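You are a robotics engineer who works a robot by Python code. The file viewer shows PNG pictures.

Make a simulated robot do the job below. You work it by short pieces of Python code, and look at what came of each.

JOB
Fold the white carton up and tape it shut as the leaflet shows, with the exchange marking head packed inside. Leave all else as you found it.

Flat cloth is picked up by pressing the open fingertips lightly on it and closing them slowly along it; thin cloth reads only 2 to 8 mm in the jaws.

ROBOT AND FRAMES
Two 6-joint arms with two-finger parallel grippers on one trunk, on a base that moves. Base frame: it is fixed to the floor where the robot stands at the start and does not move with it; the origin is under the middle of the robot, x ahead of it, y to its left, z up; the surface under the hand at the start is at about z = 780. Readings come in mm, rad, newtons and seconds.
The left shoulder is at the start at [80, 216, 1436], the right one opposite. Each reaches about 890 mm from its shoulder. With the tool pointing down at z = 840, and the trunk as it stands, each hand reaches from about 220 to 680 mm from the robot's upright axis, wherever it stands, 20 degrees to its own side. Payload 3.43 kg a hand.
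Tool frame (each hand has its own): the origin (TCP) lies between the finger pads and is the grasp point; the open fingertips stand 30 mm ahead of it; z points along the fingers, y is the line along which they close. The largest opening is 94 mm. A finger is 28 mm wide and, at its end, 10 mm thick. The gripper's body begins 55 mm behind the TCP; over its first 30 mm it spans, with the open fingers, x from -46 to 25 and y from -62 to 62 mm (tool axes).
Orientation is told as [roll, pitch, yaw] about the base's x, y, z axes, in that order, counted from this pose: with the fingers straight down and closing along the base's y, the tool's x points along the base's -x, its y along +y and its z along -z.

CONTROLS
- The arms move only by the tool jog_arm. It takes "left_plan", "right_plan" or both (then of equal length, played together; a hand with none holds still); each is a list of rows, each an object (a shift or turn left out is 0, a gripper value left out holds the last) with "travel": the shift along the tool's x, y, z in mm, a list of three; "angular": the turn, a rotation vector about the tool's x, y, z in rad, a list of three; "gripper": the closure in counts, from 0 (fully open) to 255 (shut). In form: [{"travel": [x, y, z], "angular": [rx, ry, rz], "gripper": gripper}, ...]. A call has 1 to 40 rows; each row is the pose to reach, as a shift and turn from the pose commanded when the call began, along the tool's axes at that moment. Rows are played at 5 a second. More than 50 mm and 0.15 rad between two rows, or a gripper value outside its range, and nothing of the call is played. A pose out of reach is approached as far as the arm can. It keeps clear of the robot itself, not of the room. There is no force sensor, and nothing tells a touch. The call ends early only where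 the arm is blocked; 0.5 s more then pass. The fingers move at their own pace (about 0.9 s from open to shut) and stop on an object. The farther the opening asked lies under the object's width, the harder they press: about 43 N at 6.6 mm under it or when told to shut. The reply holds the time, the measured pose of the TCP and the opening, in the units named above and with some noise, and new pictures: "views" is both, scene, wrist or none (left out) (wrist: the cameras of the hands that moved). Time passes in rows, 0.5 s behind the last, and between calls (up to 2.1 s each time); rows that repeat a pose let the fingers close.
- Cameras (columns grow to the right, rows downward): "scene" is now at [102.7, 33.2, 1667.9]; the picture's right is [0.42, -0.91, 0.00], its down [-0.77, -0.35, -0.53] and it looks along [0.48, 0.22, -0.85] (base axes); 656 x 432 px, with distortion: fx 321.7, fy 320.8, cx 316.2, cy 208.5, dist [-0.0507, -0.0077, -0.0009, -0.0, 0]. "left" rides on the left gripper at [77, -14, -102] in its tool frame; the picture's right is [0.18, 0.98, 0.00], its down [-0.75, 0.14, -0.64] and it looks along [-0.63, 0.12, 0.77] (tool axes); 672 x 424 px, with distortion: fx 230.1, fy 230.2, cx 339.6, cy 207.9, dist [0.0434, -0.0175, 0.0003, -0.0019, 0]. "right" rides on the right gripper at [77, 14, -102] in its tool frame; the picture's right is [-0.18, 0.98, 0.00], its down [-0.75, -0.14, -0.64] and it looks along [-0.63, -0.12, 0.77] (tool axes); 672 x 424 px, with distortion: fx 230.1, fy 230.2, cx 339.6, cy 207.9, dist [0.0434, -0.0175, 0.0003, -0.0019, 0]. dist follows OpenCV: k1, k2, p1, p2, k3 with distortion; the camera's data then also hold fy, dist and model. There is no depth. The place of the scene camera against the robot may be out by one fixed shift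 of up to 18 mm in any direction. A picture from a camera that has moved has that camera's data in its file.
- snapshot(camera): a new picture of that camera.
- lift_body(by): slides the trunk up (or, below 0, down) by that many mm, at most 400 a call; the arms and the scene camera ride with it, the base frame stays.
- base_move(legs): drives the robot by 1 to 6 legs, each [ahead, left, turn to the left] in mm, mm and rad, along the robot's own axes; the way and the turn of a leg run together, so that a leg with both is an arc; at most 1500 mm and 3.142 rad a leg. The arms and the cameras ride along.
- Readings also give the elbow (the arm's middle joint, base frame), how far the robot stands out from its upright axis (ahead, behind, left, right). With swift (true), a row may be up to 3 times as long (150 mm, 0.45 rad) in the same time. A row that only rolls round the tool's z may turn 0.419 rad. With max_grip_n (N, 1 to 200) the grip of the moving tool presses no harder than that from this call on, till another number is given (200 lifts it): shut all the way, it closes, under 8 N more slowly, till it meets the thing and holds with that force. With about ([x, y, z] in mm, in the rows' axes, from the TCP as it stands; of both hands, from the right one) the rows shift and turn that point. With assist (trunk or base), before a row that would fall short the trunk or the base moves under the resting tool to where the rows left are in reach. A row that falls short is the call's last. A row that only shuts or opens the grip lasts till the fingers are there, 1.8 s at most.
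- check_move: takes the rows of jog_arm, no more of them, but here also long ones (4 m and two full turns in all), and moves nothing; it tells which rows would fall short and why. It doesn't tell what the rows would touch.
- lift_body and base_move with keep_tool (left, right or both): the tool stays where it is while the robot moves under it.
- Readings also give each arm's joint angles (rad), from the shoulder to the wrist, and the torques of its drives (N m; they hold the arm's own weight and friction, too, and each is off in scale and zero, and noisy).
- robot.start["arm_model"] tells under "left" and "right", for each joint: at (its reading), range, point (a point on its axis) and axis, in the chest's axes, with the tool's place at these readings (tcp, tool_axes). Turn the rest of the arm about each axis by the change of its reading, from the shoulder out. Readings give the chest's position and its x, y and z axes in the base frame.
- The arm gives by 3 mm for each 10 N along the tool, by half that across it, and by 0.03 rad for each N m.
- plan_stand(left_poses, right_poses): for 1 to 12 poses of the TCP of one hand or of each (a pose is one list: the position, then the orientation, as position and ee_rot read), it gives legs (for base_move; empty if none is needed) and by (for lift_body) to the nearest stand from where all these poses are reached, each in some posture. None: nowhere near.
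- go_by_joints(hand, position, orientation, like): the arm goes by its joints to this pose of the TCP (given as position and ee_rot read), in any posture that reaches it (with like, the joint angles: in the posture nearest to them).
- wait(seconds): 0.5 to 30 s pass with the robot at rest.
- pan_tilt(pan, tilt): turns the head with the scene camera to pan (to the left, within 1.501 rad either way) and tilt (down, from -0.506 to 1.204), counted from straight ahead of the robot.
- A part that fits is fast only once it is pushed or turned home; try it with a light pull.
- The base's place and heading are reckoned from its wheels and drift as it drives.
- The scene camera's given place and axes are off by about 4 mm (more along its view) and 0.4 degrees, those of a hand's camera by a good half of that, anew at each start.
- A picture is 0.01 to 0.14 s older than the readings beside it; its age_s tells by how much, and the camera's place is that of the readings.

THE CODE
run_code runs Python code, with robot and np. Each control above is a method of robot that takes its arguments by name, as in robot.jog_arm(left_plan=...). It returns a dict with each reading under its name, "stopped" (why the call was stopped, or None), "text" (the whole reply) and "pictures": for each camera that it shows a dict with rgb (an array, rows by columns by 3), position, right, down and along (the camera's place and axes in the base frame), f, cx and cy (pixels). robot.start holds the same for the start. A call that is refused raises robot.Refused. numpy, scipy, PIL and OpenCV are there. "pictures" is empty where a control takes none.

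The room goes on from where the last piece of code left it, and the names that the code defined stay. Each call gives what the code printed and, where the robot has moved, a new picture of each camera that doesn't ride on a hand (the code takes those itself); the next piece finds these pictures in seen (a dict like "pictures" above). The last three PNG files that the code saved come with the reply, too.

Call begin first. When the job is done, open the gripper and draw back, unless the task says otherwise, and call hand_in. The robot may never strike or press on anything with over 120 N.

Request:
begin()

```text
The code runs in /workdir/runs/start0.
time_s: 0.0
left_position: [508.9, 426.1, 990.4]
left_ee_rot: [-0.001, 0.001, 0.001]
left_width: 93.8
left_joint angles: [0.456, 0.38, 0.0, 1.567, 0.0, -1.95, -0.456]
left_joint torques: [-1.26, 16.75, 1.19, 5.59, 0.22, 0.09, 0.06]
left_elbow: [230.8, 290.0, 1112.0]
right_position: [582.4, -61.0, 1042.9]
right_ee_rot: [0.0, -0.002, 0.0]
right_width: 94.2
right_joint angles: [-0.298, 0.548, 0.0, 1.464, 0.0, -2.011, 0.298]
right_joint torques: [-0.55, 19.04, -0.69, 6.79, 0.0, 0.0, 0.03]
right_elbow: [290.6, -151.9, 1148.2]
trunk travel left (down, up): [-768.0, 73.0]
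robot x, y, heading: [4.3, -1.2, -0.0]
stands out: [630.0, 345.0, 488.0, 308.0]
chest position: [0.1, 0.7, 1435.5]
chest axes: [[1.0, 0.0, -0.0003], [0.0, 1.0, -0.0001], [0.0003, 0.0001, 1.0]]
head pan, tilt: [0.429, 1.009]
at 0 s; pictures: scene
```

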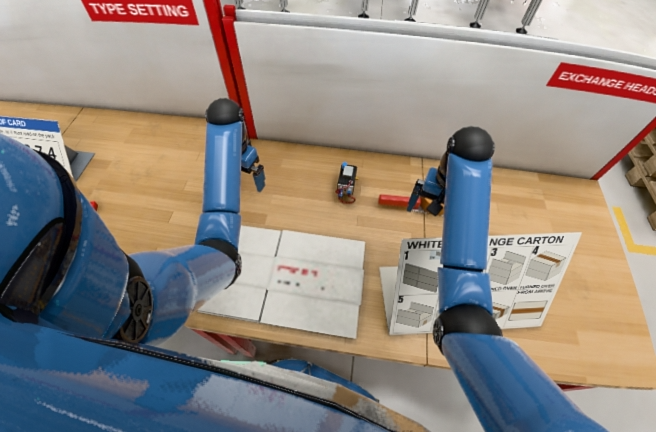

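```python
from PIL import Image
import json
def save(p, name, scale=1):
    im = Image.fromarray(p['rgb'])
    if scale!=1: im = im.resize((int(im.width*scale), int(im.height*scale)), Image.LANCZOS)
    im.save(name)
print(robot.start.keys())
for k,v in robot.start.items():
    if k not in ('pictures','text'): print(k, v)
r=robot.snapshot(camera='left'); print(r.keys()); print({k:v for k,v in r['pictures']['left'].items() if k!='rgb'})
save(r['pictures']['left'],'l.png',1.5)
r=robot.snapshot(camera='right'); save(r['pictures']['right'],'r.png',1.5)
r=robot.snapshot(camera='scene'); save(r['pictures']['scene'],'s.png',2)
```

```text
dict_keys(['stopped', 'text', 'time_s', 'left_position', 'left_ee_rot', 'left_width', 'left_joint angles', 'left_joint torques', 'left_elbow', 'right_position', 'right_ee_rot', 'right_width', 'right_joint angles', 'right_joint torques', 'right_elbow', 'trunk travel left (down, up)', 'robot x, y, heading', 'stands out', 'chest position', 'chest axes', 'head pan, tilt', 'pictures', 'arm_model'])
stopped None
time_s 0.0
left_position [508.9, 426.1, 990.4]
left_ee_rot [-0.001, 0.001, 0.001]
left_width 93.8
left_joint angles [0.456, 0.38, 0.0, 1.567, 0.0, -1.95, -0.456]
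left_joint torques [-1.26, 16.75, 1.19, 5.59, 0.22, 0.09, 0.06]
left_elbow [230.8, 290.0, 1112.0]
right_position [582.4, -61.0, 1042.9]
right_ee_rot [0.0, -0.002, 0.0]
right_width 94.2
right_joint angles [-0.298, 0.548, 0.0, 1.464, 0.0, -2.011, 0.298]
right_joint torques [-0.55, 19.04, -0.69, 6.79, 0.0, 0.0, 0.03]
right_elbow [290.6, -151.9, 1148.2]
trunk travel left (down, up) [-768.0, 73.0]
robot x, y, heading [4.3, -1.2, -0.0]
stands out [630.0, 345.0, 488.0, 308.0]
chest position [0.1, 0.7, 1435.5]
chest axes [[1.0, 0.0, -0.0003], [0.0, 1.0, -0.0001], [0.0003, 0.0001, 1.0]]
head pan, tilt [0.429, 1.009]
arm_model {'left': {'at': [0.45501, 0.38135, 0.0, 1.56818, 0.0, -1.94953, -0.45483], 'range': [[-1.8675, 1.8675], [-1.15192, 2.16421], [0.0, 0.0], [0.03491, 2.56563], [-2.86234, 2.86234], [-2.00713, 2.00713], [-3.00197, 3.00197]], 'point': [[79.6, 215.5, 102.1], [79.6, 215.5, 0.2], [116.0, 233.3, -100.7], [231.7, 289.9, -322.3], [328.8, 337.4, -319.1], [509.0, 425.6, -239.2], [509.1, 425.6, -309.2]], 'axis': [[-0.0003, -0.0001, 1.0], [0.4394, -0.8983, 0.0], [0.0, 0.0, 0.0], [0.4394, -0.8983, 0.0], [-0.8346, -0.4082, -0.3699], [0.4394, -0.8983, 0.0], [-0.0002, -0.0001, 1.0]], 'slides': [False, False, False, False, False, False, False], 'tcp': [509.1, 425.6, -444.2], 'tool_axes': [[-1.0, -0.0001, -0.0002], [-0.0001, 1.0, 0.0001], [0.0002, 0.0001, -1.0]]}, 'right': {'at': [-0.29915, 0.54751, 0.0, 1.46398, 0.0, -2.0101, 0.29897], 'range': [[-1.8675, 1.8675], [-1.15192, 2.16421], [0.0, 0.0], [0.03491, 2.56563], [-2.86234, 2.86234], [-2.00713, 2.00713], [-3.00197, 3.00197]], 'point': [[79.6, -215.8, 102.1], [79.6, -215.7, 0.2], [133.7, -199.1, -92.6], [290.2, -150.8, -289.9], [393.1, -119.1, -280.0], [579.7, -61.5, -187.8], [579.9, -61.5, -257.8]], 'axis': [[0.0003, 0.0001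, -1.0], [0.2946, -0.9556, 0.0], [0.0, 0.0, 0.0], [0.2946, -0.9556, 0.0], [0.8642, 0.2665, 0.4268], [0.2946, -0.9556, 0.0], [0.0017, 0.0005, -1.0]], 'slides': [False, False, False, False, False, False, False], 'tcp': [580.1, -61.5, -392.8], 'tool_axes': [[-1.0, 0.0, -0.0017], [0.0, 1.0, 0.0005], [0.0017, 0.0005, -1.0]]}}
dict_keys(['stopped', 'text', 'taken', 'pictures'])
{'position': array([ 432. ,  410.3, 1093.9]), 'right': array([-1.856e-01,  9.826e-01, -8.000e-04]), 'down': array([0.7535, 0.1428, 0.6417]), 'along': array([ 0.6308,  0.1185, -0.7669]), 'f': 230.1, 'cx': 339.6, 'cy': 207.9, 'fy': 230.2, 'dist': array([ 0.0434, -0.0175,  0.0003, -0.0019,  0.    ]), 'model': 'radial', 'age_s': 0.044}
at 0 s; pictures: l.png, r.png, s.png
```

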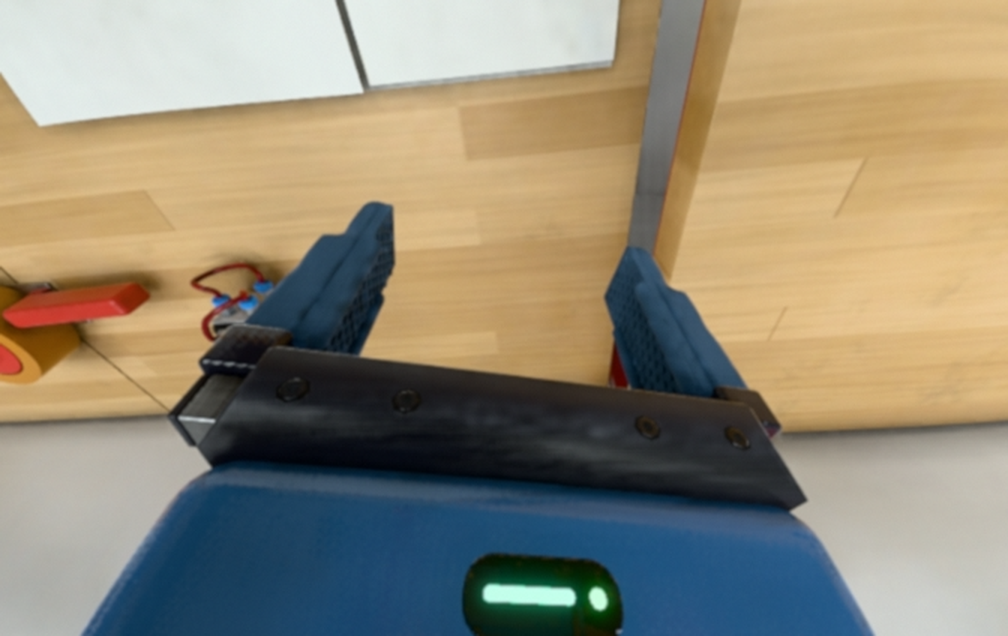

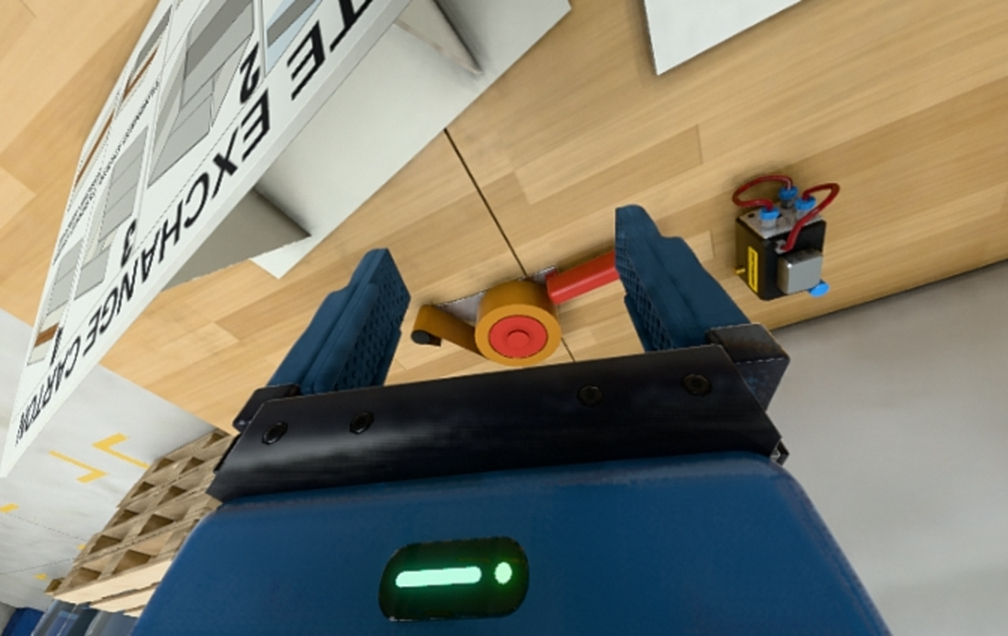

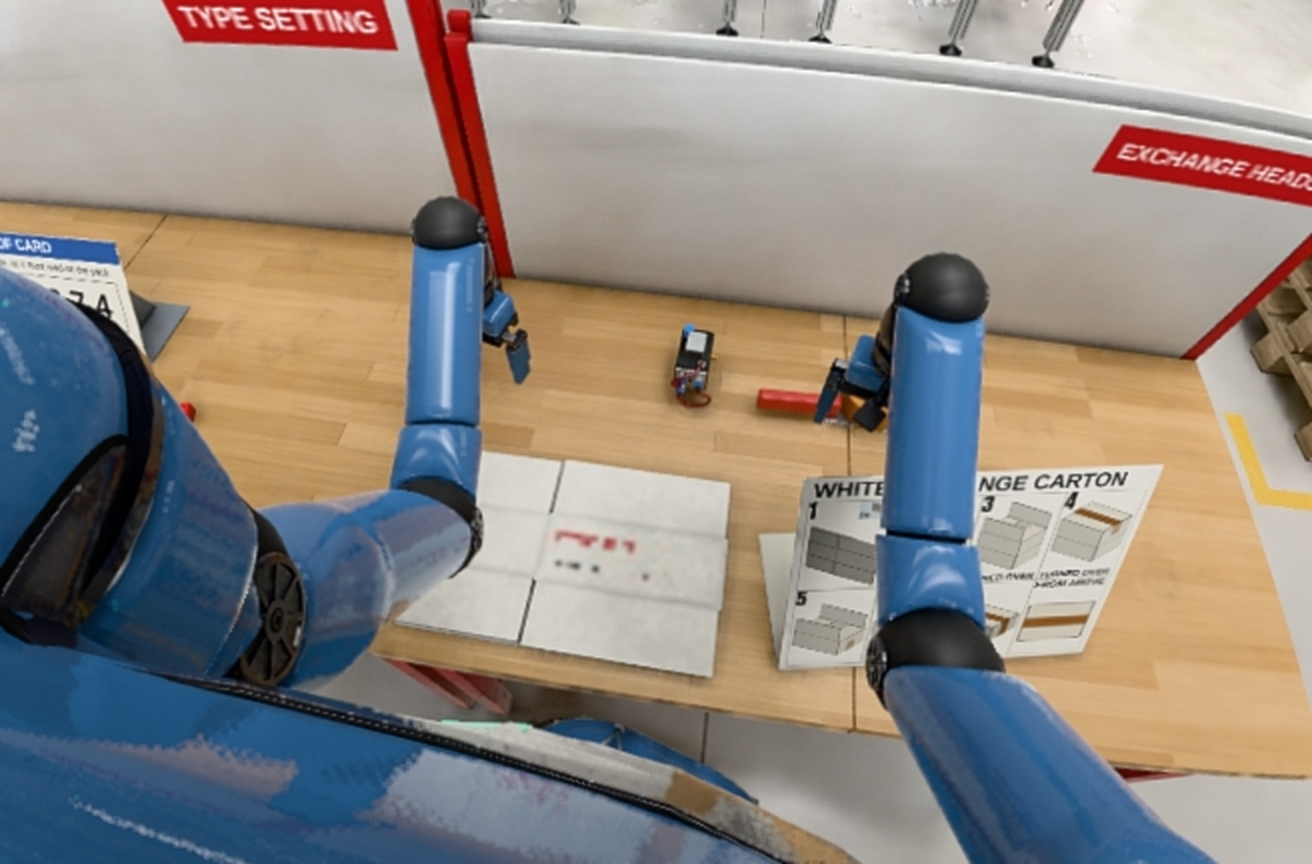

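```python
import cv2
from scipy.spatial.transform import Rotation as Rot, Slerp
R0=np.diag([-1.,1,-1])
def rpy2R(r): return Rot.from_euler('xyz',r).as_matrix()@R0
def R2rpy(R): return Rot.from_matrix(R@R0.T).as_euler('xyz')
def KD(p):
    K=np.array([[p['f'],0,p['cx']],[0,p.get('fy',p['f']),p['cy']],[0,0,1.]])
    return K,np.array(p.get('dist',np.zeros(5)),float)
def camR(p): return np.array([p['right'],p['down'],p['along']],float).T
def ray(p,u,v):
    K,D=KD(p)
    n=cv2.undistortPointsIter(np.array([[[u,v]]],float),K,D,None,None,(3,50,1e-9))[0,0]
    d=camR(p)@np.array([n[0],n[1],1]); return np.array(p['position'],float),d/np.linalg.norm(d)
def onz(p,u,v,z=780):
    o,d=ray(p,u,v); return o+d*(z-o[2])/d[2]
def onplane(p,u,v,q,n):
    o,d=ray(p,u,v); n=np.array(n,float); return o+d*((np.array(q)-o)@n)/(d@n)
def proj(p,X):
    K,D=KD(p); X=np.atleast_2d(np.array(X,float))
    c=(X-np.array(p['position']))@camR(p)
    uv,_=cv2.projectPoints(c,np.zeros(3),np.zeros(3),K,D); return uv[:,0]
def tri(obs):
    A=np.zeros((3,3));b=np.zeros(3);rs=[]
    for p,u,v in obs:
        o,d=ray(p,u,v);M=np.eye(3)-np.outer(d,d);A+=M;b+=M@o;rs.append((o,M))
    X=np.linalg.solve(A,b); return X,[round(float(np.linalg.norm(M@(X-o))),1) for o,M in rs]
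def crop(p,box,name,scale=4):
    im=Image.fromarray(p['rgb']).crop(box); im=im.resize((int(im.width*scale),int(im.height*scale)),Image.BICUBIC); im.save(name)
np.set_printoptions(precision=3,suppress=True,linewidth=150)
s0=r['pictures']['scene']
for n,(u,v) in dict(c1=(730,483),c2=(712,677),c3=(397,621),slit1=(563,461),slit2=(519,645),tfront1=(372,653),tfront2=(1310,778),tback1=(515,277),tback2=(1190,359),head=(693,380),leaf1=(780,670),leaf2=(1082,653),handle=(760,402)).items():
    print(n,onz(s0,u/2,v/2))
```

```text
c1 [564.692  80.307 780.   ]
c2 [287.768   3.345 780.   ]
c3 [174.386 421.863 780.   ]
slit1 [491.916 331.192 780.   ]
slit2 [218.031 253.553 780.   ]
tfront1 [123.98 427.58 780.  ]
tfront2 [ 469.225 -783.719  780.   ]
tback1 [804.861 600.583 780.   ]
tback2 [1147.533 -604.562  780.   ]
head [721.696 204.188 780.   ]
leaf1 [332.871 -75.418 780.   ]
leaf2 [ 519.517 -451.49   780.   ]
handle [726.425  86.391 780.   ]
at 0 s; pictures: none, as the robot has not moved
```

```python
class S: pass
st=S(); st.last=robot.start; st.cmd={}; st.grip={'left':0,'right':0}
def meas(h,r=None):
    r=r or st.last
    return np.array(r[h+'_position'],float), rpy2R(r[h+'_ee_rot'])
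def sync(h=None):
    for k in ([h] if h else ['left','right']): st.cmd[k]=meas(k)
sync()
def info(r=None):
    r=r or st.last
    for h in ('left','right'):
        print(h[0],np.round(r[h+'_position'],1),np.round(r[h+'_ee_rot'],3),'w',r[h+'_width'],'q',np.round(r[h+'_joint angles'],2), 'err',np.round(np.array(r[h+'_position'])-st.cmd[h][0],1))
    print('t',r['time_s'],'stopped',r['stopped'],'chest',r['chest position'])
def interp(p0,Ra,p1,Rb,n):
    rv=Rot.from_matrix(Ra.T@Rb).as_rotvec()
    return [(p0+(p1-p0)*(i/n), Ra@Rot.from_rotvec(rv*i/n).as_matrix()) for i in range(1,n+1)]
def nsteps(p0,Ra,p1,Rb,step,astep):
    return max(1,int(np.ceil(np.linalg.norm(p1-p0)/step-1e-6)),int(np.ceil(Rot.from_matrix(Ra.T@Rb).magnitude()/astep-1e-6)))
def torows(h,poses,g=None):
    p0,Ra=st.cmd[h]; rows=[]
    for i,(p,R) in enumerate(poses):
        row={'travel':[float(x) for x in Ra.T@(p-p0)],'angular':[float(x) for x in Rot.from_matrix(Ra.T@R).as_rotvec()]}
        if g is not None: row['gripper']=int(g[i] if hasattr(g,'__len__') else g)
        rows.append(row)
    return rows
def play(L=None,R=None,gl=None,gr=None,views='none',**kw):
    # L,R lists of (p,R) absolute poses
    n=max(len(L or []),len(R or []))
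    if L: L=list(L)+[L[-1]]*(n-len(L))
    if R: R=list(R)+[R[-1]]*(n-len(R))
    i=0
    while i<n:
        j=min(n,i+40)
        # keep the turn from the start of a call under 2.8 rad
        for h,P in (('left',L),('right',R)):
            if P:
                for k in range(i,j):
                    if Rot.from_matrix(st.cmd[h][1].T@P[k][1]).magnitude()>2.8: j=max(i+1,k);break
        a={}
        if L: a['left_plan']=torows('left',L[i:j],gl[i:j] if hasattr(gl,'__len__') else gl)
        if R: a['right_plan']=torows('right',R[i:j],gr[i:j] if hasattr(gr,'__len__') else gr)
        r=robot.jog_arm(views=views,**a,**kw); st.last=r
        if L: st.cmd['left']=L[j-1]
        if R: st.cmd['right']=R[j-1]
        if r['stopped'] or 'short' in r['text']:
            print('!!',r['text'][:700])
            if L: sync('left')
            if R: sync('right')
            return False
        i=j
    return True
def asR(o,h):
    if o is None: return st.cmd[h][1]
    o=np.array(o,float)
    return o if o.shape==(3,3) else rpy2R(o)
def path(h,wps,step=35,astep=0.12):
    p0,Ra=st.cmd[h]; out=[]
    for w in wps:
        p1=np.array(w[0],float) if w[0] is not None else p0
        Rb=Ra if (len(w)<2 or w[1] is None) else asR(w[1],h)
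        out+=interp(p0,Ra,p1,Rb,nsteps(p0,Ra,p1,Rb,step,astep)); p0,Ra=p1,Rb
    return out
def mv(h,p=None,o=None,step=35,astep=0.12,g=None,**kw):
    P=path(h,[(p,o)],step,astep)
    return play(L=P,gl=g,**kw) if h=='left' else play(R=P,gr=g,**kw)
def mvs(h,wps,step=35,astep=0.12,g=None,**kw):
    P=path(h,wps,step,astep)
    return play(L=P,gl=g,**kw) if h=='left' else play(R=P,gr=g,**kw)
def grip(h,g,**kw):
    P=[st.cmd[h]]
    return play(L=P,gl=g,**kw) if h=='left' else play(R=P,gr=g,**kw)
def gw(w): return int(round(np.clip(255*(1-w/94),0,255)))
def snap(c,name=None,scale=1.5):
    p=robot.snapshot(camera=c)['pictures'][c]
    if name: save(p,name,scale)
    return p
def chk(h,wps):
    p0,Ra=st.cmd[h]; P=[]
    for w in wps: P.append((np.array(w[0],float),asR(w[1] if len(w)>1 else None,h)))
    r=robot.check_move(**{h+'_plan':torows(h,P)}); print(r['text']); return r
chk('right',[((560,-100,1130),(0,-0.3,0)),((450,-500,1130),(0,-0.3,-0.6)),((250,-680,1130),(0,-0.3,-1.2))])
```

```text
right hand would fall short: row 1, 2, 3 (row 1: joint 5 at its end (1 is at the shoulder); short by 95.0 mm and 0.297 rad; the last pose is in reach with the trunk moved by 50.0 mm; with assist the robot looks for a place from which the rows are in reach)
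at 0 s; pictures: scene
```

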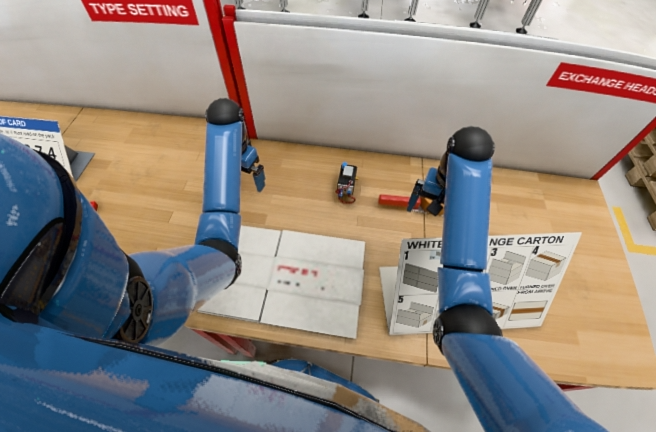

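```python
from scipy.optimize import least_squares
AM=robot.start['arm_model']
def chest(r=None):
    r=r or st.last
    return np.array(r['chest position'],float), np.array(r['chest axes'],float).T
def fk(h,q,ch=None,full=False):
    m=AM[h]; T=np.eye(4); pts=[]
    for i in range(7):
        if i==2: continue
        a=np.array(m['axis'][i]);a=a/np.linalg.norm(a);p=np.array(m['point'][i])
        pts.append(T[:3,:3]@p+T[:3,3])
        Ri=Rot.from_rotvec(a*(q[i]-m['at'][i])).as_matrix()
        Ti=np.eye(4);Ti[:3,:3]=Ri;Ti[:3,3]=p-Ri@p;T=T@Ti
    P=T[:3,:3]@np.array(m['tcp'])+T[:3,3]; R=T[:3,:3]@np.array(m['tool_axes']).T
    c,C=ch or chest()
    if full: return C@P+c,C@R,[C@x+c for x in pts]
    return C@P+c,C@R
IDX=[0,1,3,4,5,6]
def ik(h,p,R,q0=None,ch=None):
    m=AM[h]; lo=np.array([m['range'][i][0] for i in IDX]);hi=np.array([m['range'][i][1] for i in IDX])
    q0=np.array(q0 if q0 is not None else st.last[h+'_joint angles'],float)
    ch=ch or chest()
    def f(x):
        q=np.zeros(7);q[IDX]=x;P,Rr=fk(h,q,ch)
        return np.r_[(P-p)/300,Rot.from_matrix(Rr@R.T).as_rotvec()]
    s=least_squares(f,np.clip(q0[IDX],lo+1e-4,hi-1e-4),bounds=(lo,hi),max_nfev=60)
    q=np.zeros(7);q[IDX]=s.x
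    return q,float(np.linalg.norm(s.fun[:3])*300),float(np.linalg.norm(s.fun[3:])),float(np.min(np.minimum(s.x-lo,hi-s.x)))
for h in ('left','right'):
    P,R,pts=fk(h,st.last[h+'_joint angles'],full=True);print(P,R2rpy(R),np.array(pts))
print(ik('right',np.array([560,-100,1130.]),rpy2R((0,-0.3,0))))
print(ik('right',np.array([560,-100,1130.]),rpy2R((0,-0.6,0))))
print(ik('right',np.array([600,-100,1100.]),rpy2R((0,-0.6,0))))
chk('right',[((620,-100,1100),(0,-0.6,0)),((550,-520,1100),(0,-0.6,-0.6)),((280,-730,1100),(0,-0.6,-1.2))])
```

```text
[508.103 426.31  990.096] [-0.001  0.003 -0.   ] [[  79.731  216.21  1537.555]
 [  79.7    216.2   1435.655]
 [ 231.239  290.526 1112.873]
 [ 328.299  338.126 1115.766]
 [ 508.617  426.601 1195.095]
 [ 508.507  426.502 1125.095]]
[ 580.269  -61.412 1042.794] [ 0.    -0.001 -0.   ] [[  79.731 -215.09  1537.598]
 [  79.7   -215.    1435.698]
 [ 290.423 -150.329 1145.636]
 [ 393.358 -118.748 1155.557]
 [ 580.007  -61.367 1247.795]
 [ 580.16   -61.383 1177.795]]
(array([-0.268,  0.413,  0.   ,  1.925, -0.089, -2.007,  0.215]), 12.607996168190464, 0.03926132705393378, 4.440892098500626e-16)
(array([-0.306,  0.276,  0.   ,  2.095, -0.175, -1.79 ,  0.216]), 8.4802017840023e-13, 2.474513055840794e-15, 0.217497295682483)
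(array([-0.277,  0.315,  0.   ,  1.919, -0.156, -1.652,  0.218]), 7.439178928154987e-10, 1.6612852776796766e-12, 0.3554053254081537)
every row is in reach
at 0 s; pictures: scene
```

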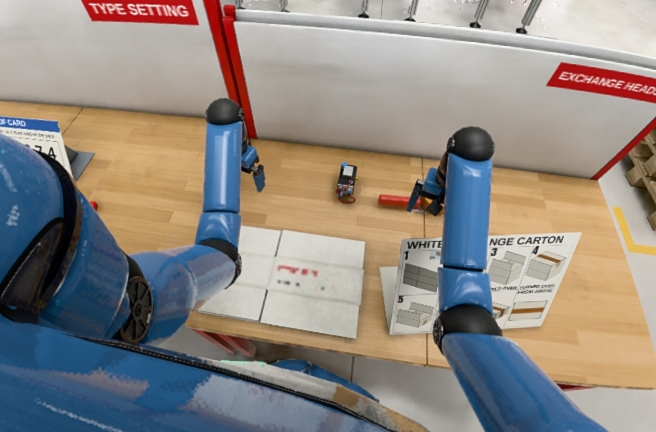

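```python
pr=snap('right'); pl=snap('left')
print(tri([(s0,1163/2,465/2),(pr,3/1.5,477/1.5)]))
print('carton corner',tri([(s0,730/2,483/2),(pr,657/1.5,74/1.5),(pl,40/1.5,126/1.5)]))
for p,o in [((620,-100,1100),(0,-0.6,0)),((550,-520,1100),(0,-0.6,-0.6)),((280,-730,1100),(0,-0.6,-1.2))]:
    q=ik('right',np.array(p,float),rpy2R(o))[0];print(q,fk('right',q,full=True)[2][2])
```

```text
(array([ 651.586, -377.026, 1049.311]), [2.6, 2.6])
carton corner (array([560.322,  73.278, 795.278]), [7.0, 5.3, 2.9])
[-0.265  0.361  0.     1.848 -0.148 -1.625  0.212] [ 236.759 -172.45  1109.744]
[ 0.569  0.373  0.     1.829 -0.018 -1.602  0.025] [ 220.069 -304.719 1111.671]
[ 1.2    0.354  0.     1.859 -0.    -1.613  0.   ] [ 137.903 -364.445 1108.543]
at 0 s; pictures: none, as the robot has not moved
```

```python
print(onz(s0,805/2,478/2,1049))
st.last=robot.lift_body(by=65); sync(); info()
ok=mvs('right',[((630,-61,1170),(0,-0.6,0)),((570,-500,1170),(0,-0.6,-0.6)),((280,-730,1170),(0,-0.6,-1.2))],step=45,astep=0.14); info()
st.last=robot.pan_tilt(pan=-0.45,tilt=1.0)
s1=st.last['pictures']['scene']; save(s1,'s.png',2)
```

```text
[ 463.949   -5.646 1049.   ]
l [ 509.6  425.8 1056.1] [-0.001  0.003  0.001] w 93.8 q [ 0.46  0.38  0.    1.57  0.   -1.96 -0.46] err [0. 0. 0.]
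r [ 579.9  -61.5 1107.1] [0. 0. 0.] w 94.2 q [-0.3   0.55  0.    1.47  0.   -2.01  0.3 ] err [0. 0. 0.]
t 1.4 stopped None chest [0.6, 0.0, 1498.4]
l [ 509.1  425.8 1056.9] [-0.001  0.001  0.001] w 93.8 q [ 0.46  0.38  0.    1.57  0.   -1.96 -0.46] err [-0.5  0.   0.8]
r [ 281.7 -730.3 1169.4] [ 0.003 -0.6   -1.204] w 94.2 q [ 1.2   0.36  0.    1.87  0.   -1.63  0.  ] err [ 1.7 -0.3 -0.6]
t 6.8 stopped None chest [0.7, 0.0, 1498.4]
at 8 s; pictures: scene, s.png
```

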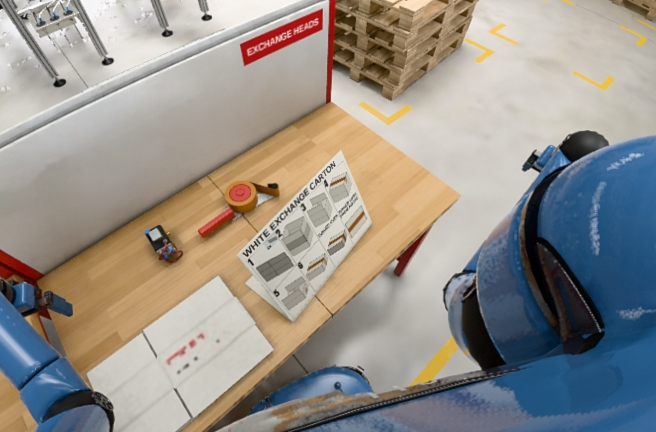

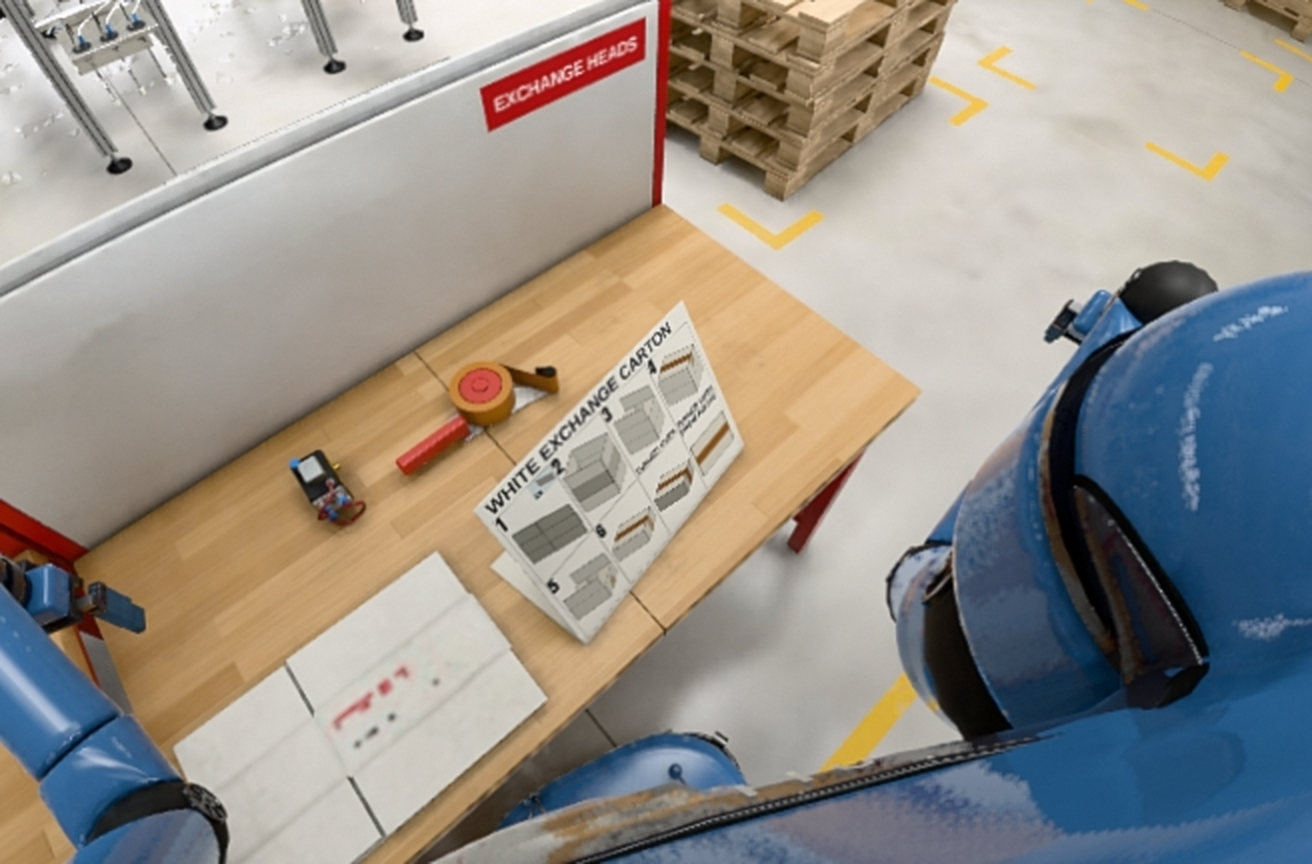

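```python
LB1=np.array([333,-75,780.]);LB2=np.array([520,-451,780.]);LT1=np.array([464,-6,1049.]);LT2=np.array([652,-377,1049.])
Lc=(LB1+LB2+LT1+LT2)/4; Lu=(LT1+LT2-LB1-LB2)/2; Lu/=np.linalg.norm(Lu); Lr=(LB2-LB1);Lr/=np.linalg.norm(Lr); Ln=np.cross(Lr,Lu);print(Lc,Ln)
def campose(h,c,R): 
    off=np.array([77,14 if h=='right' else -14,-102.]); return c-R@off
q=None
for up,pit in ((60,-0.9),(0,-0.8),(-40,-0.7)):
    R=rpy2R((0,pit,0.46)); c=Lc+Ln*260+Lu*up; p=campose('right',c,R)
    a=ik('right',p,R,q0=[0.8,0,0,1.9,0,-1,0]);print(c,p,(p-Lc)@Ln,a,fk('right',a[0],full=True)[2][2])
    chk('right',[((300,-600,1120),(0,-0.7,-0.4)),(p,R)])
```

```text
[ 492.25 -227.25  914.5 ] [-0.782 -0.389  0.486]
[ 314.454 -314.486 1093.266] [ 435.152 -270.311 1090.178] 146.79288754162235 (array([ 0.537, -0.28 ,  0.   ,  2.212,  0.732, -1.392, -0.925]), 6.031470997902758e-10, 3.674858938963651e-12, 0.35389249279955104) [  24.744 -182.77  1140.034]
right hand would fall short: row 2 (row 2: the arm would meet the robot's body; short by 148.0 mm and 0.367 rad; another posture of the arm reaches the last pose; with assist the robot looks for a place from which the rows are in reach)
[ 288.824 -328.422 1040.836] [ 408.674 -284.667 1025.008] 141.4297606043965 (array([ 0.598, -0.325,  0.   ,  2.089,  0.694, -1.357, -1.066]), 2.355399119383078e-09, 1.530277444306561e-11, 0.4767797819404942) [  13.448 -170.306 1143.34 ]
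right hand would fall short: row 2 (row 2: the arm would meet the robot's body; short by 164.0 mm and 0.401 rad; the last pose is in reach with the trunk moved by -100.0 mm; with assist the robot looks for a place from which the rows are in reach)
[ 271.737 -337.713 1005.883] [ 389.603 -294.94   977.473] 137.2507161156742 (array([ 0.624, -0.335,  0.   ,  1.991,  0.626, -1.334, -1.134]), 3.901981242468292e-10, 2.7146560958241494e-12, 0.5748860106401494) [  11.963 -166.629 1144.113]
right hand would fall short: row 2 (row 2: the arm would meet the robot's body; short by 170.0 mm and 0.419 rad; the last pose is in reach with the trunk moved by -150.0 mm; with assist the robot looks for a place from which the rows are in reach)
at 8 s; pictures: scene
```

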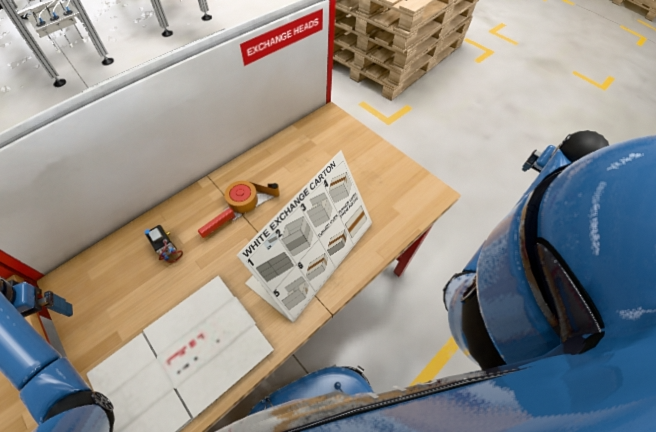

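```python
st.last=robot.pan_tilt(pan=1.2,tilt=0.7); s2=st.last['pictures']['scene']; save(s2,'s2.png',1.5)
st.last=robot.pan_tilt(pan=-1.5,tilt=0.6); s3=st.last['pictures']['scene']; save(s3,'s3.png',1.5)
st.last=robot.pan_tilt(pan=0.4,tilt=0.9)
```

```text
at 16 s; pictures: scene, s2.png, s3.png
```

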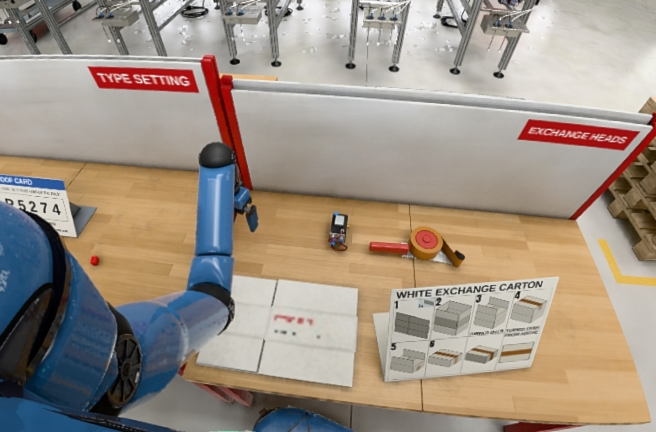

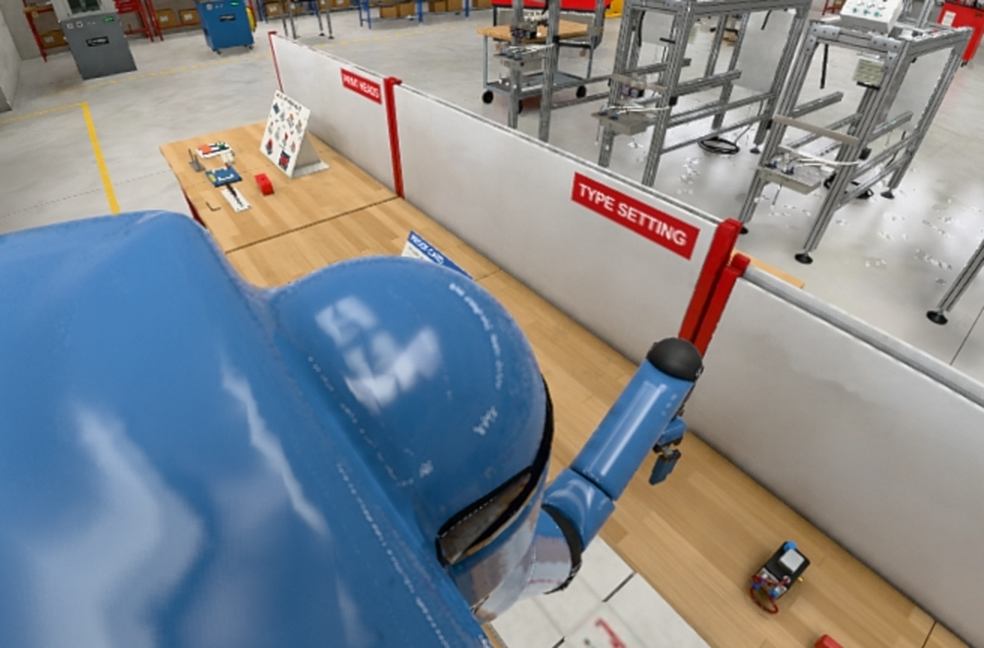

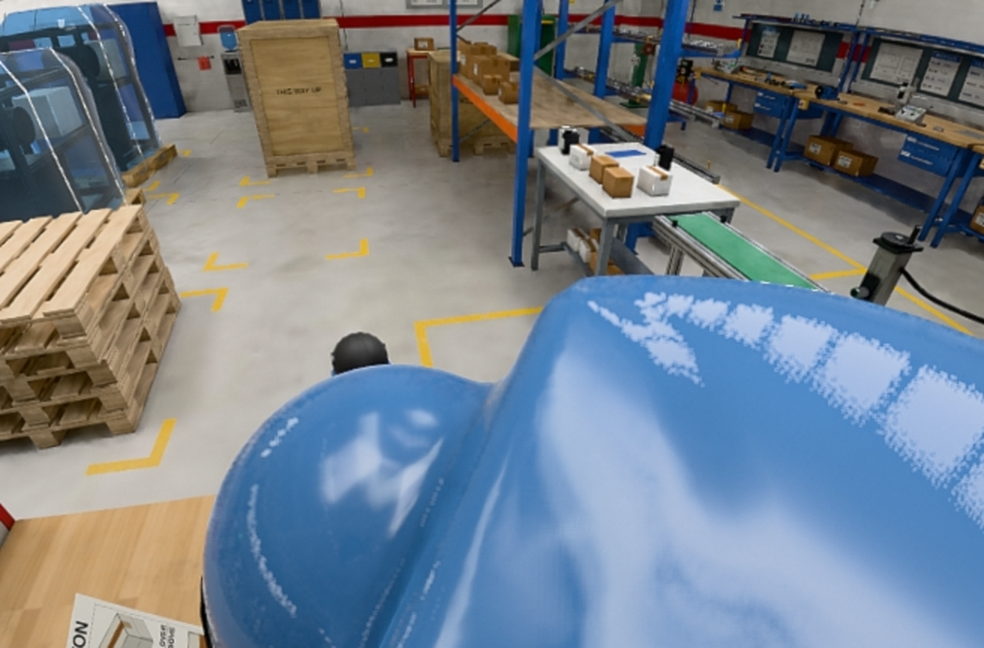

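```python
TH=0.278
W=Rot.from_euler('z',-TH).as_matrix()
def convp(p):
    p=dict(p)
    for k in ('position','right','down','along'): p[k]=W@np.array(p[k],float)
    return p
def meas(h,r=None):
    r=r or st.last
    return W@np.array(r[h+'_position'],float), W@rpy2R(r[h+'_ee_rot'])
def chest(r=None):
    r=r or st.last
    return W@np.array(r['chest position'],float), W@np.array(r['chest axes'],float).T
def info(r=None):
    r=r or st.last
    for h in ('left','right'):
        p,R=meas(h,r)
        print(h[0],np.round(p,1),np.round(R2rpy(R),3),'w',r[h+'_width'],'q',np.round(r[h+'_joint angles'],2), 'err',np.round(p-st.cmd[h][0],1),np.round(Rot.from_matrix(R@st.cmd[h][1].T).as_rotvec(),3))
    print('t',r['time_s'],'stopped',r['stopped'],'chest',np.round(chest(r)[0]),'hd',round(r['robot x, y, heading'][2]-TH,3))
def snap(c,name=None,scale=1.5):
    p=convp(robot.snapshot(camera=c)['pictures'][c])
    if name: save(p,name,scale)
    return p
def base(legs,**kw):
    st.last=robot.base_move(legs=legs,**kw); sync(); info()
def lift(by,**kw):
    st.last=robot.lift_body(by=by,**kw); sync(); info()
def head(p,t): st.last=robot.pan_tilt(pan=p,tilt=t)
LB1,LB2,LT1,LT2,Lc,Lu,Lr,Ln=[W@x for x in (LB1,LB2,LT1,LT2,Lc,Lu,Lr,Ln)]
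s0,s1=convp(s0),convp(s1)
base([[-220,0,0],[0,0,0.278]])
print(LB1,LB2,LT1,LT2,Lc,Ln)
for up,pit in ((60,-0.9),(0,-0.8),(-40,-0.7)):
    R=rpy2R((0,pit,0.18)); c=Lc+Ln*260+Lu*up; p=campose('right',c,R)
    a=ik('right',p,R,q0=[0.8,0,0,1.9,0,-1,0]);print(c,p,(p-Lc)@Ln,a,fk('right',a[0],full=True)[2][2])
    chk('right',[((250,-580,1120),(0,-0.7,-0.4)),(p,R)])
```

```text
l [ 302.3  485.6 1056.1] [0.001 0.001 0.004] w 93.8 q [ 0.46  0.38  0.    1.57  0.   -1.96 -0.46] err [0. 0. 0.] [0. 0. 0.]
r [  76.9 -670.3 1168.9] [ 0.003 -0.598 -1.199] w 94.2 q [ 1.2   0.36  0.    1.87  0.   -1.63  0.  ] err [0. 0. 0.] [0. 0. 0.]
t 18.8 stopped None chest [-205.   59. 1498.] hd 0.002
[ 299.632 -163.507  780.   ] [ 376.266 -576.39   780.   ] [ 444.539 -133.107 1049.   ] [ 523.506 -541.456 1049.   ] [ 410.986 -353.615  914.5  ] [-0.859 -0.159  0.486]
[ 216.076 -388.708 1093.266] [ 344.281 -379.609 1090.178] 146.81791687714534 (array([ 0.684,  0.144,  0.   ,  1.771,  0.665, -1.296, -0.835]), 6.629024818318271e-13, 2.8365978698953532e-15, 0.7106818078557438) [ -55.767 -212.331 1145.193]
every row is in reach
[ 187.605 -395.075 1040.836] [ 314.879 -386.145 1025.008] 141.45478577493787 (array([ 0.718,  0.097,  0.   ,  1.673,  0.628, -1.263, -0.931]), 1.0310462327661897e-12, 9.365120998999605e-16, 0.7436690077904728) [ -70.485 -203.572 1141.376]
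every row is in reach
[ 168.625 -399.32  1005.883] [ 293.721 -390.786  977.473] 137.2757315458735 (array([ 0.732,  0.084,  0.   ,  1.584,  0.567, -1.245, -0.977]), 5.961788066145752e-13, 8.19458096091276e-16, 0.7623193962507142) [ -74.576 -201.329 1140.491]
every row is in reach
at 19 s; pictures: scene
```

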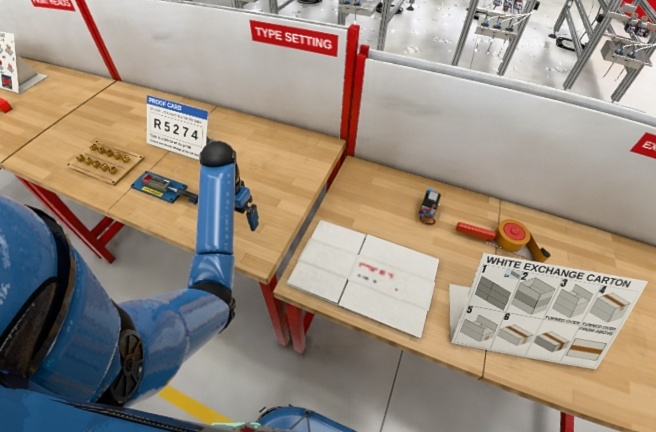

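```python
R=rpy2R((0,-0.9,0.18)); c=Lc+Ln*260+Lu*60; p=campose('right',c,R)
mvs('right',[((250,-580,1130),(0,-0.7,-0.4)),(p,R)],step=45,astep=0.14); info()
def saver(p,name,scale=2):
    im=Image.fromarray(p['rgb']).rotate(180); im.resize((int(im.width*scale),int(im.height*scale)),Image.LANCZOS).save(name)
a1=snap('right'); saver(a1,'a1.png')
R=rpy2R((0,-0.7,0.18)); c=Lc+Ln*230+Lu*30; p=campose('right',c,R)
R=rpy2R((0,-1.1,0.18)); c=Lc+Ln*220+Lu*(-30); p=campose('right',c,R); print(p,(p-Lc)@Ln)
mv('right',p,R); a2=snap('right'); saver(a2,'a2.png')
```

```text
l [ 301.7  485.9 1055.6] [0.001 0.    0.004] w 93.8 q [ 0.46  0.38  0.    1.57  0.   -1.96 -0.46] err [-0.5  0.4 -0.5] [ 0.    -0.001 -0.   ]
r [ 344.1 -380.8 1089.7] [ 0.005 -0.901  0.172] w 94.2 q [ 0.68  0.15  0.    1.77  0.66 -1.29 -0.83] err [-0.2 -1.1 -0.5] [ 0.003 -0.    -0.004]
t 21.7 stopped None chest [-206.   58. 1500.] hd 0.002
[ 334.039 -383.127 1017.541] 120.88335821528968
at 23 s; pictures: scene, a1.png, a2.png
```

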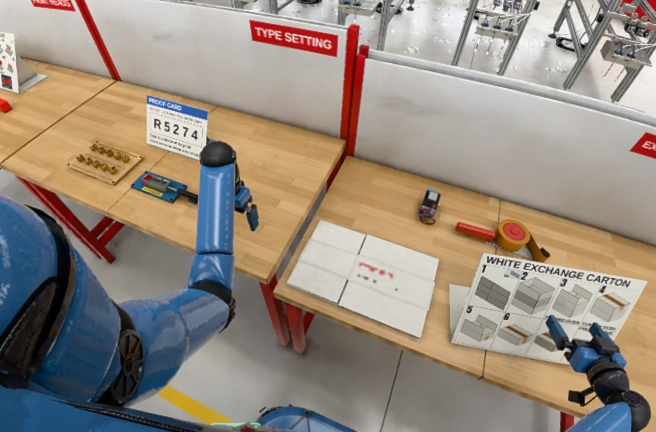

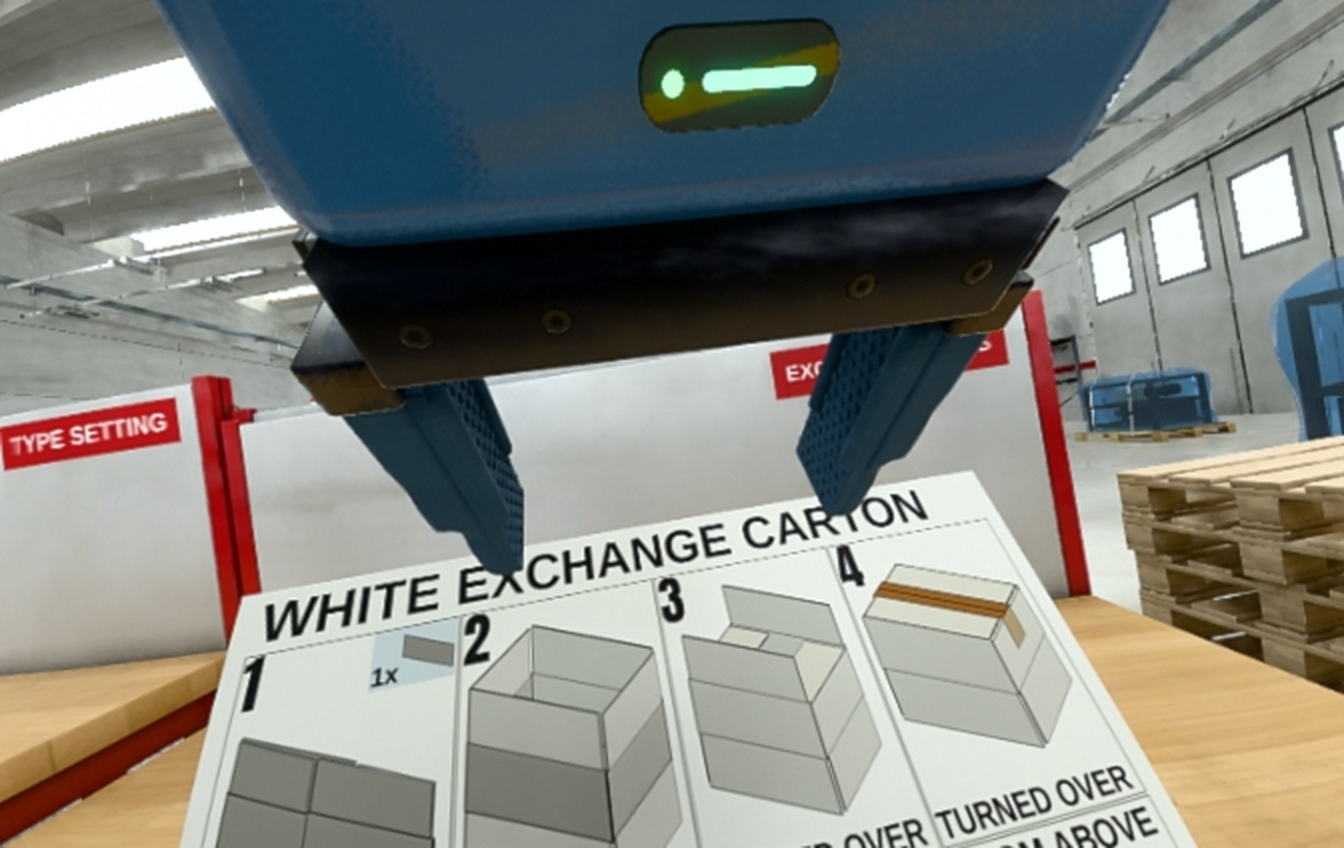

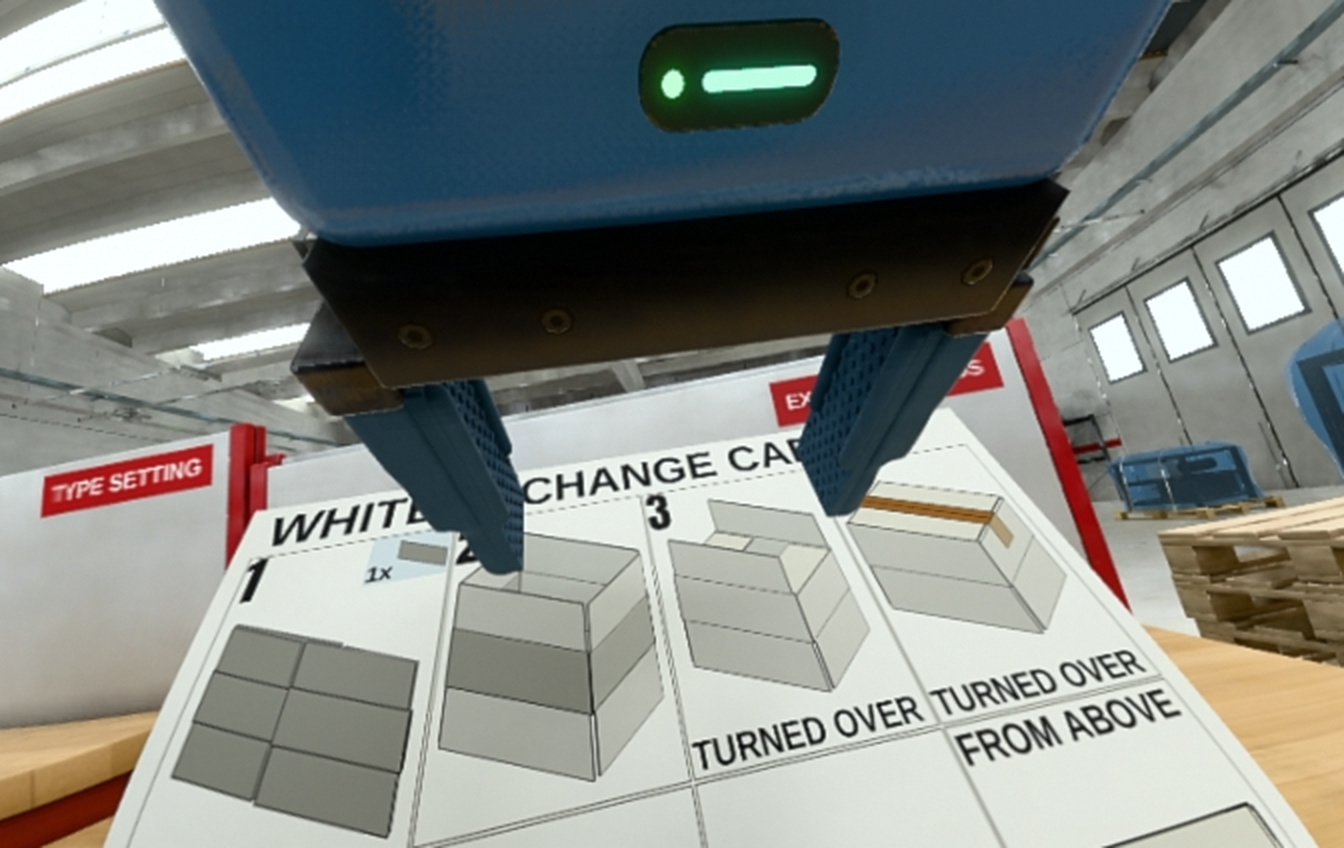

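```python
def rect(p,o,ex,ey,w,h,sc,name=None):
    xs,ys=np.meshgrid(np.arange(int(w*sc))/sc,np.arange(int(h*sc))/sc)
    X=np.array(o,float)+xs.reshape(-1,1)*np.array(ex,float)+ys.reshape(-1,1)*np.array(ey,float)
    c=(X-p['position'])@camR(p); K,D=KD(p)
    x=c[:,0]/c[:,2];y=c[:,1]/c[:,2];r2=x*x+y*y
    f=1+D[0]*r2+D[1]*r2**2+D[4]*r2**3
    u=K[0,0]*(x*f+2*D[2]*x*y+D[3]*(r2+2*x*x))+K[0,2]; v=K[1,1]*(y*f+D[2]*(r2+2*y*y)+2*D[3]*x*y)+K[1,2]
    bad=(c[:,2]<=0)|(r2>3.6); u[bad]=-10
    im=cv2.remap(p['rgb'],u.reshape(xs.shape).astype('f4'),v.reshape(xs.shape).astype('f4'),cv2.INTER_CUBIC)
    if name: Image.fromarray(im).save(name)
    return im
R=rpy2R((0,-0.62,0.18)); c=Lc+Ln*200+Lu*(-30); p=campose('right',c,R); print(p,(p-Lc)@Ln)
mv('right',p,R); a3=snap('right'); saver(a3,'a3.png')
rect(a3,Lc-Lr*230+Lu*20,Lr,-Lu,460,190,3,'a3r.png')
rect(a2,Lc-Lr*230+Lu*170,Lr,-Lu,460,200,3,'a2r.png');
```

```text
[ 347.39  -380.635  947.191] 74.83237795012728
at 24 s; pictures: scene, a3.png, a3r.png, a2r.png
```

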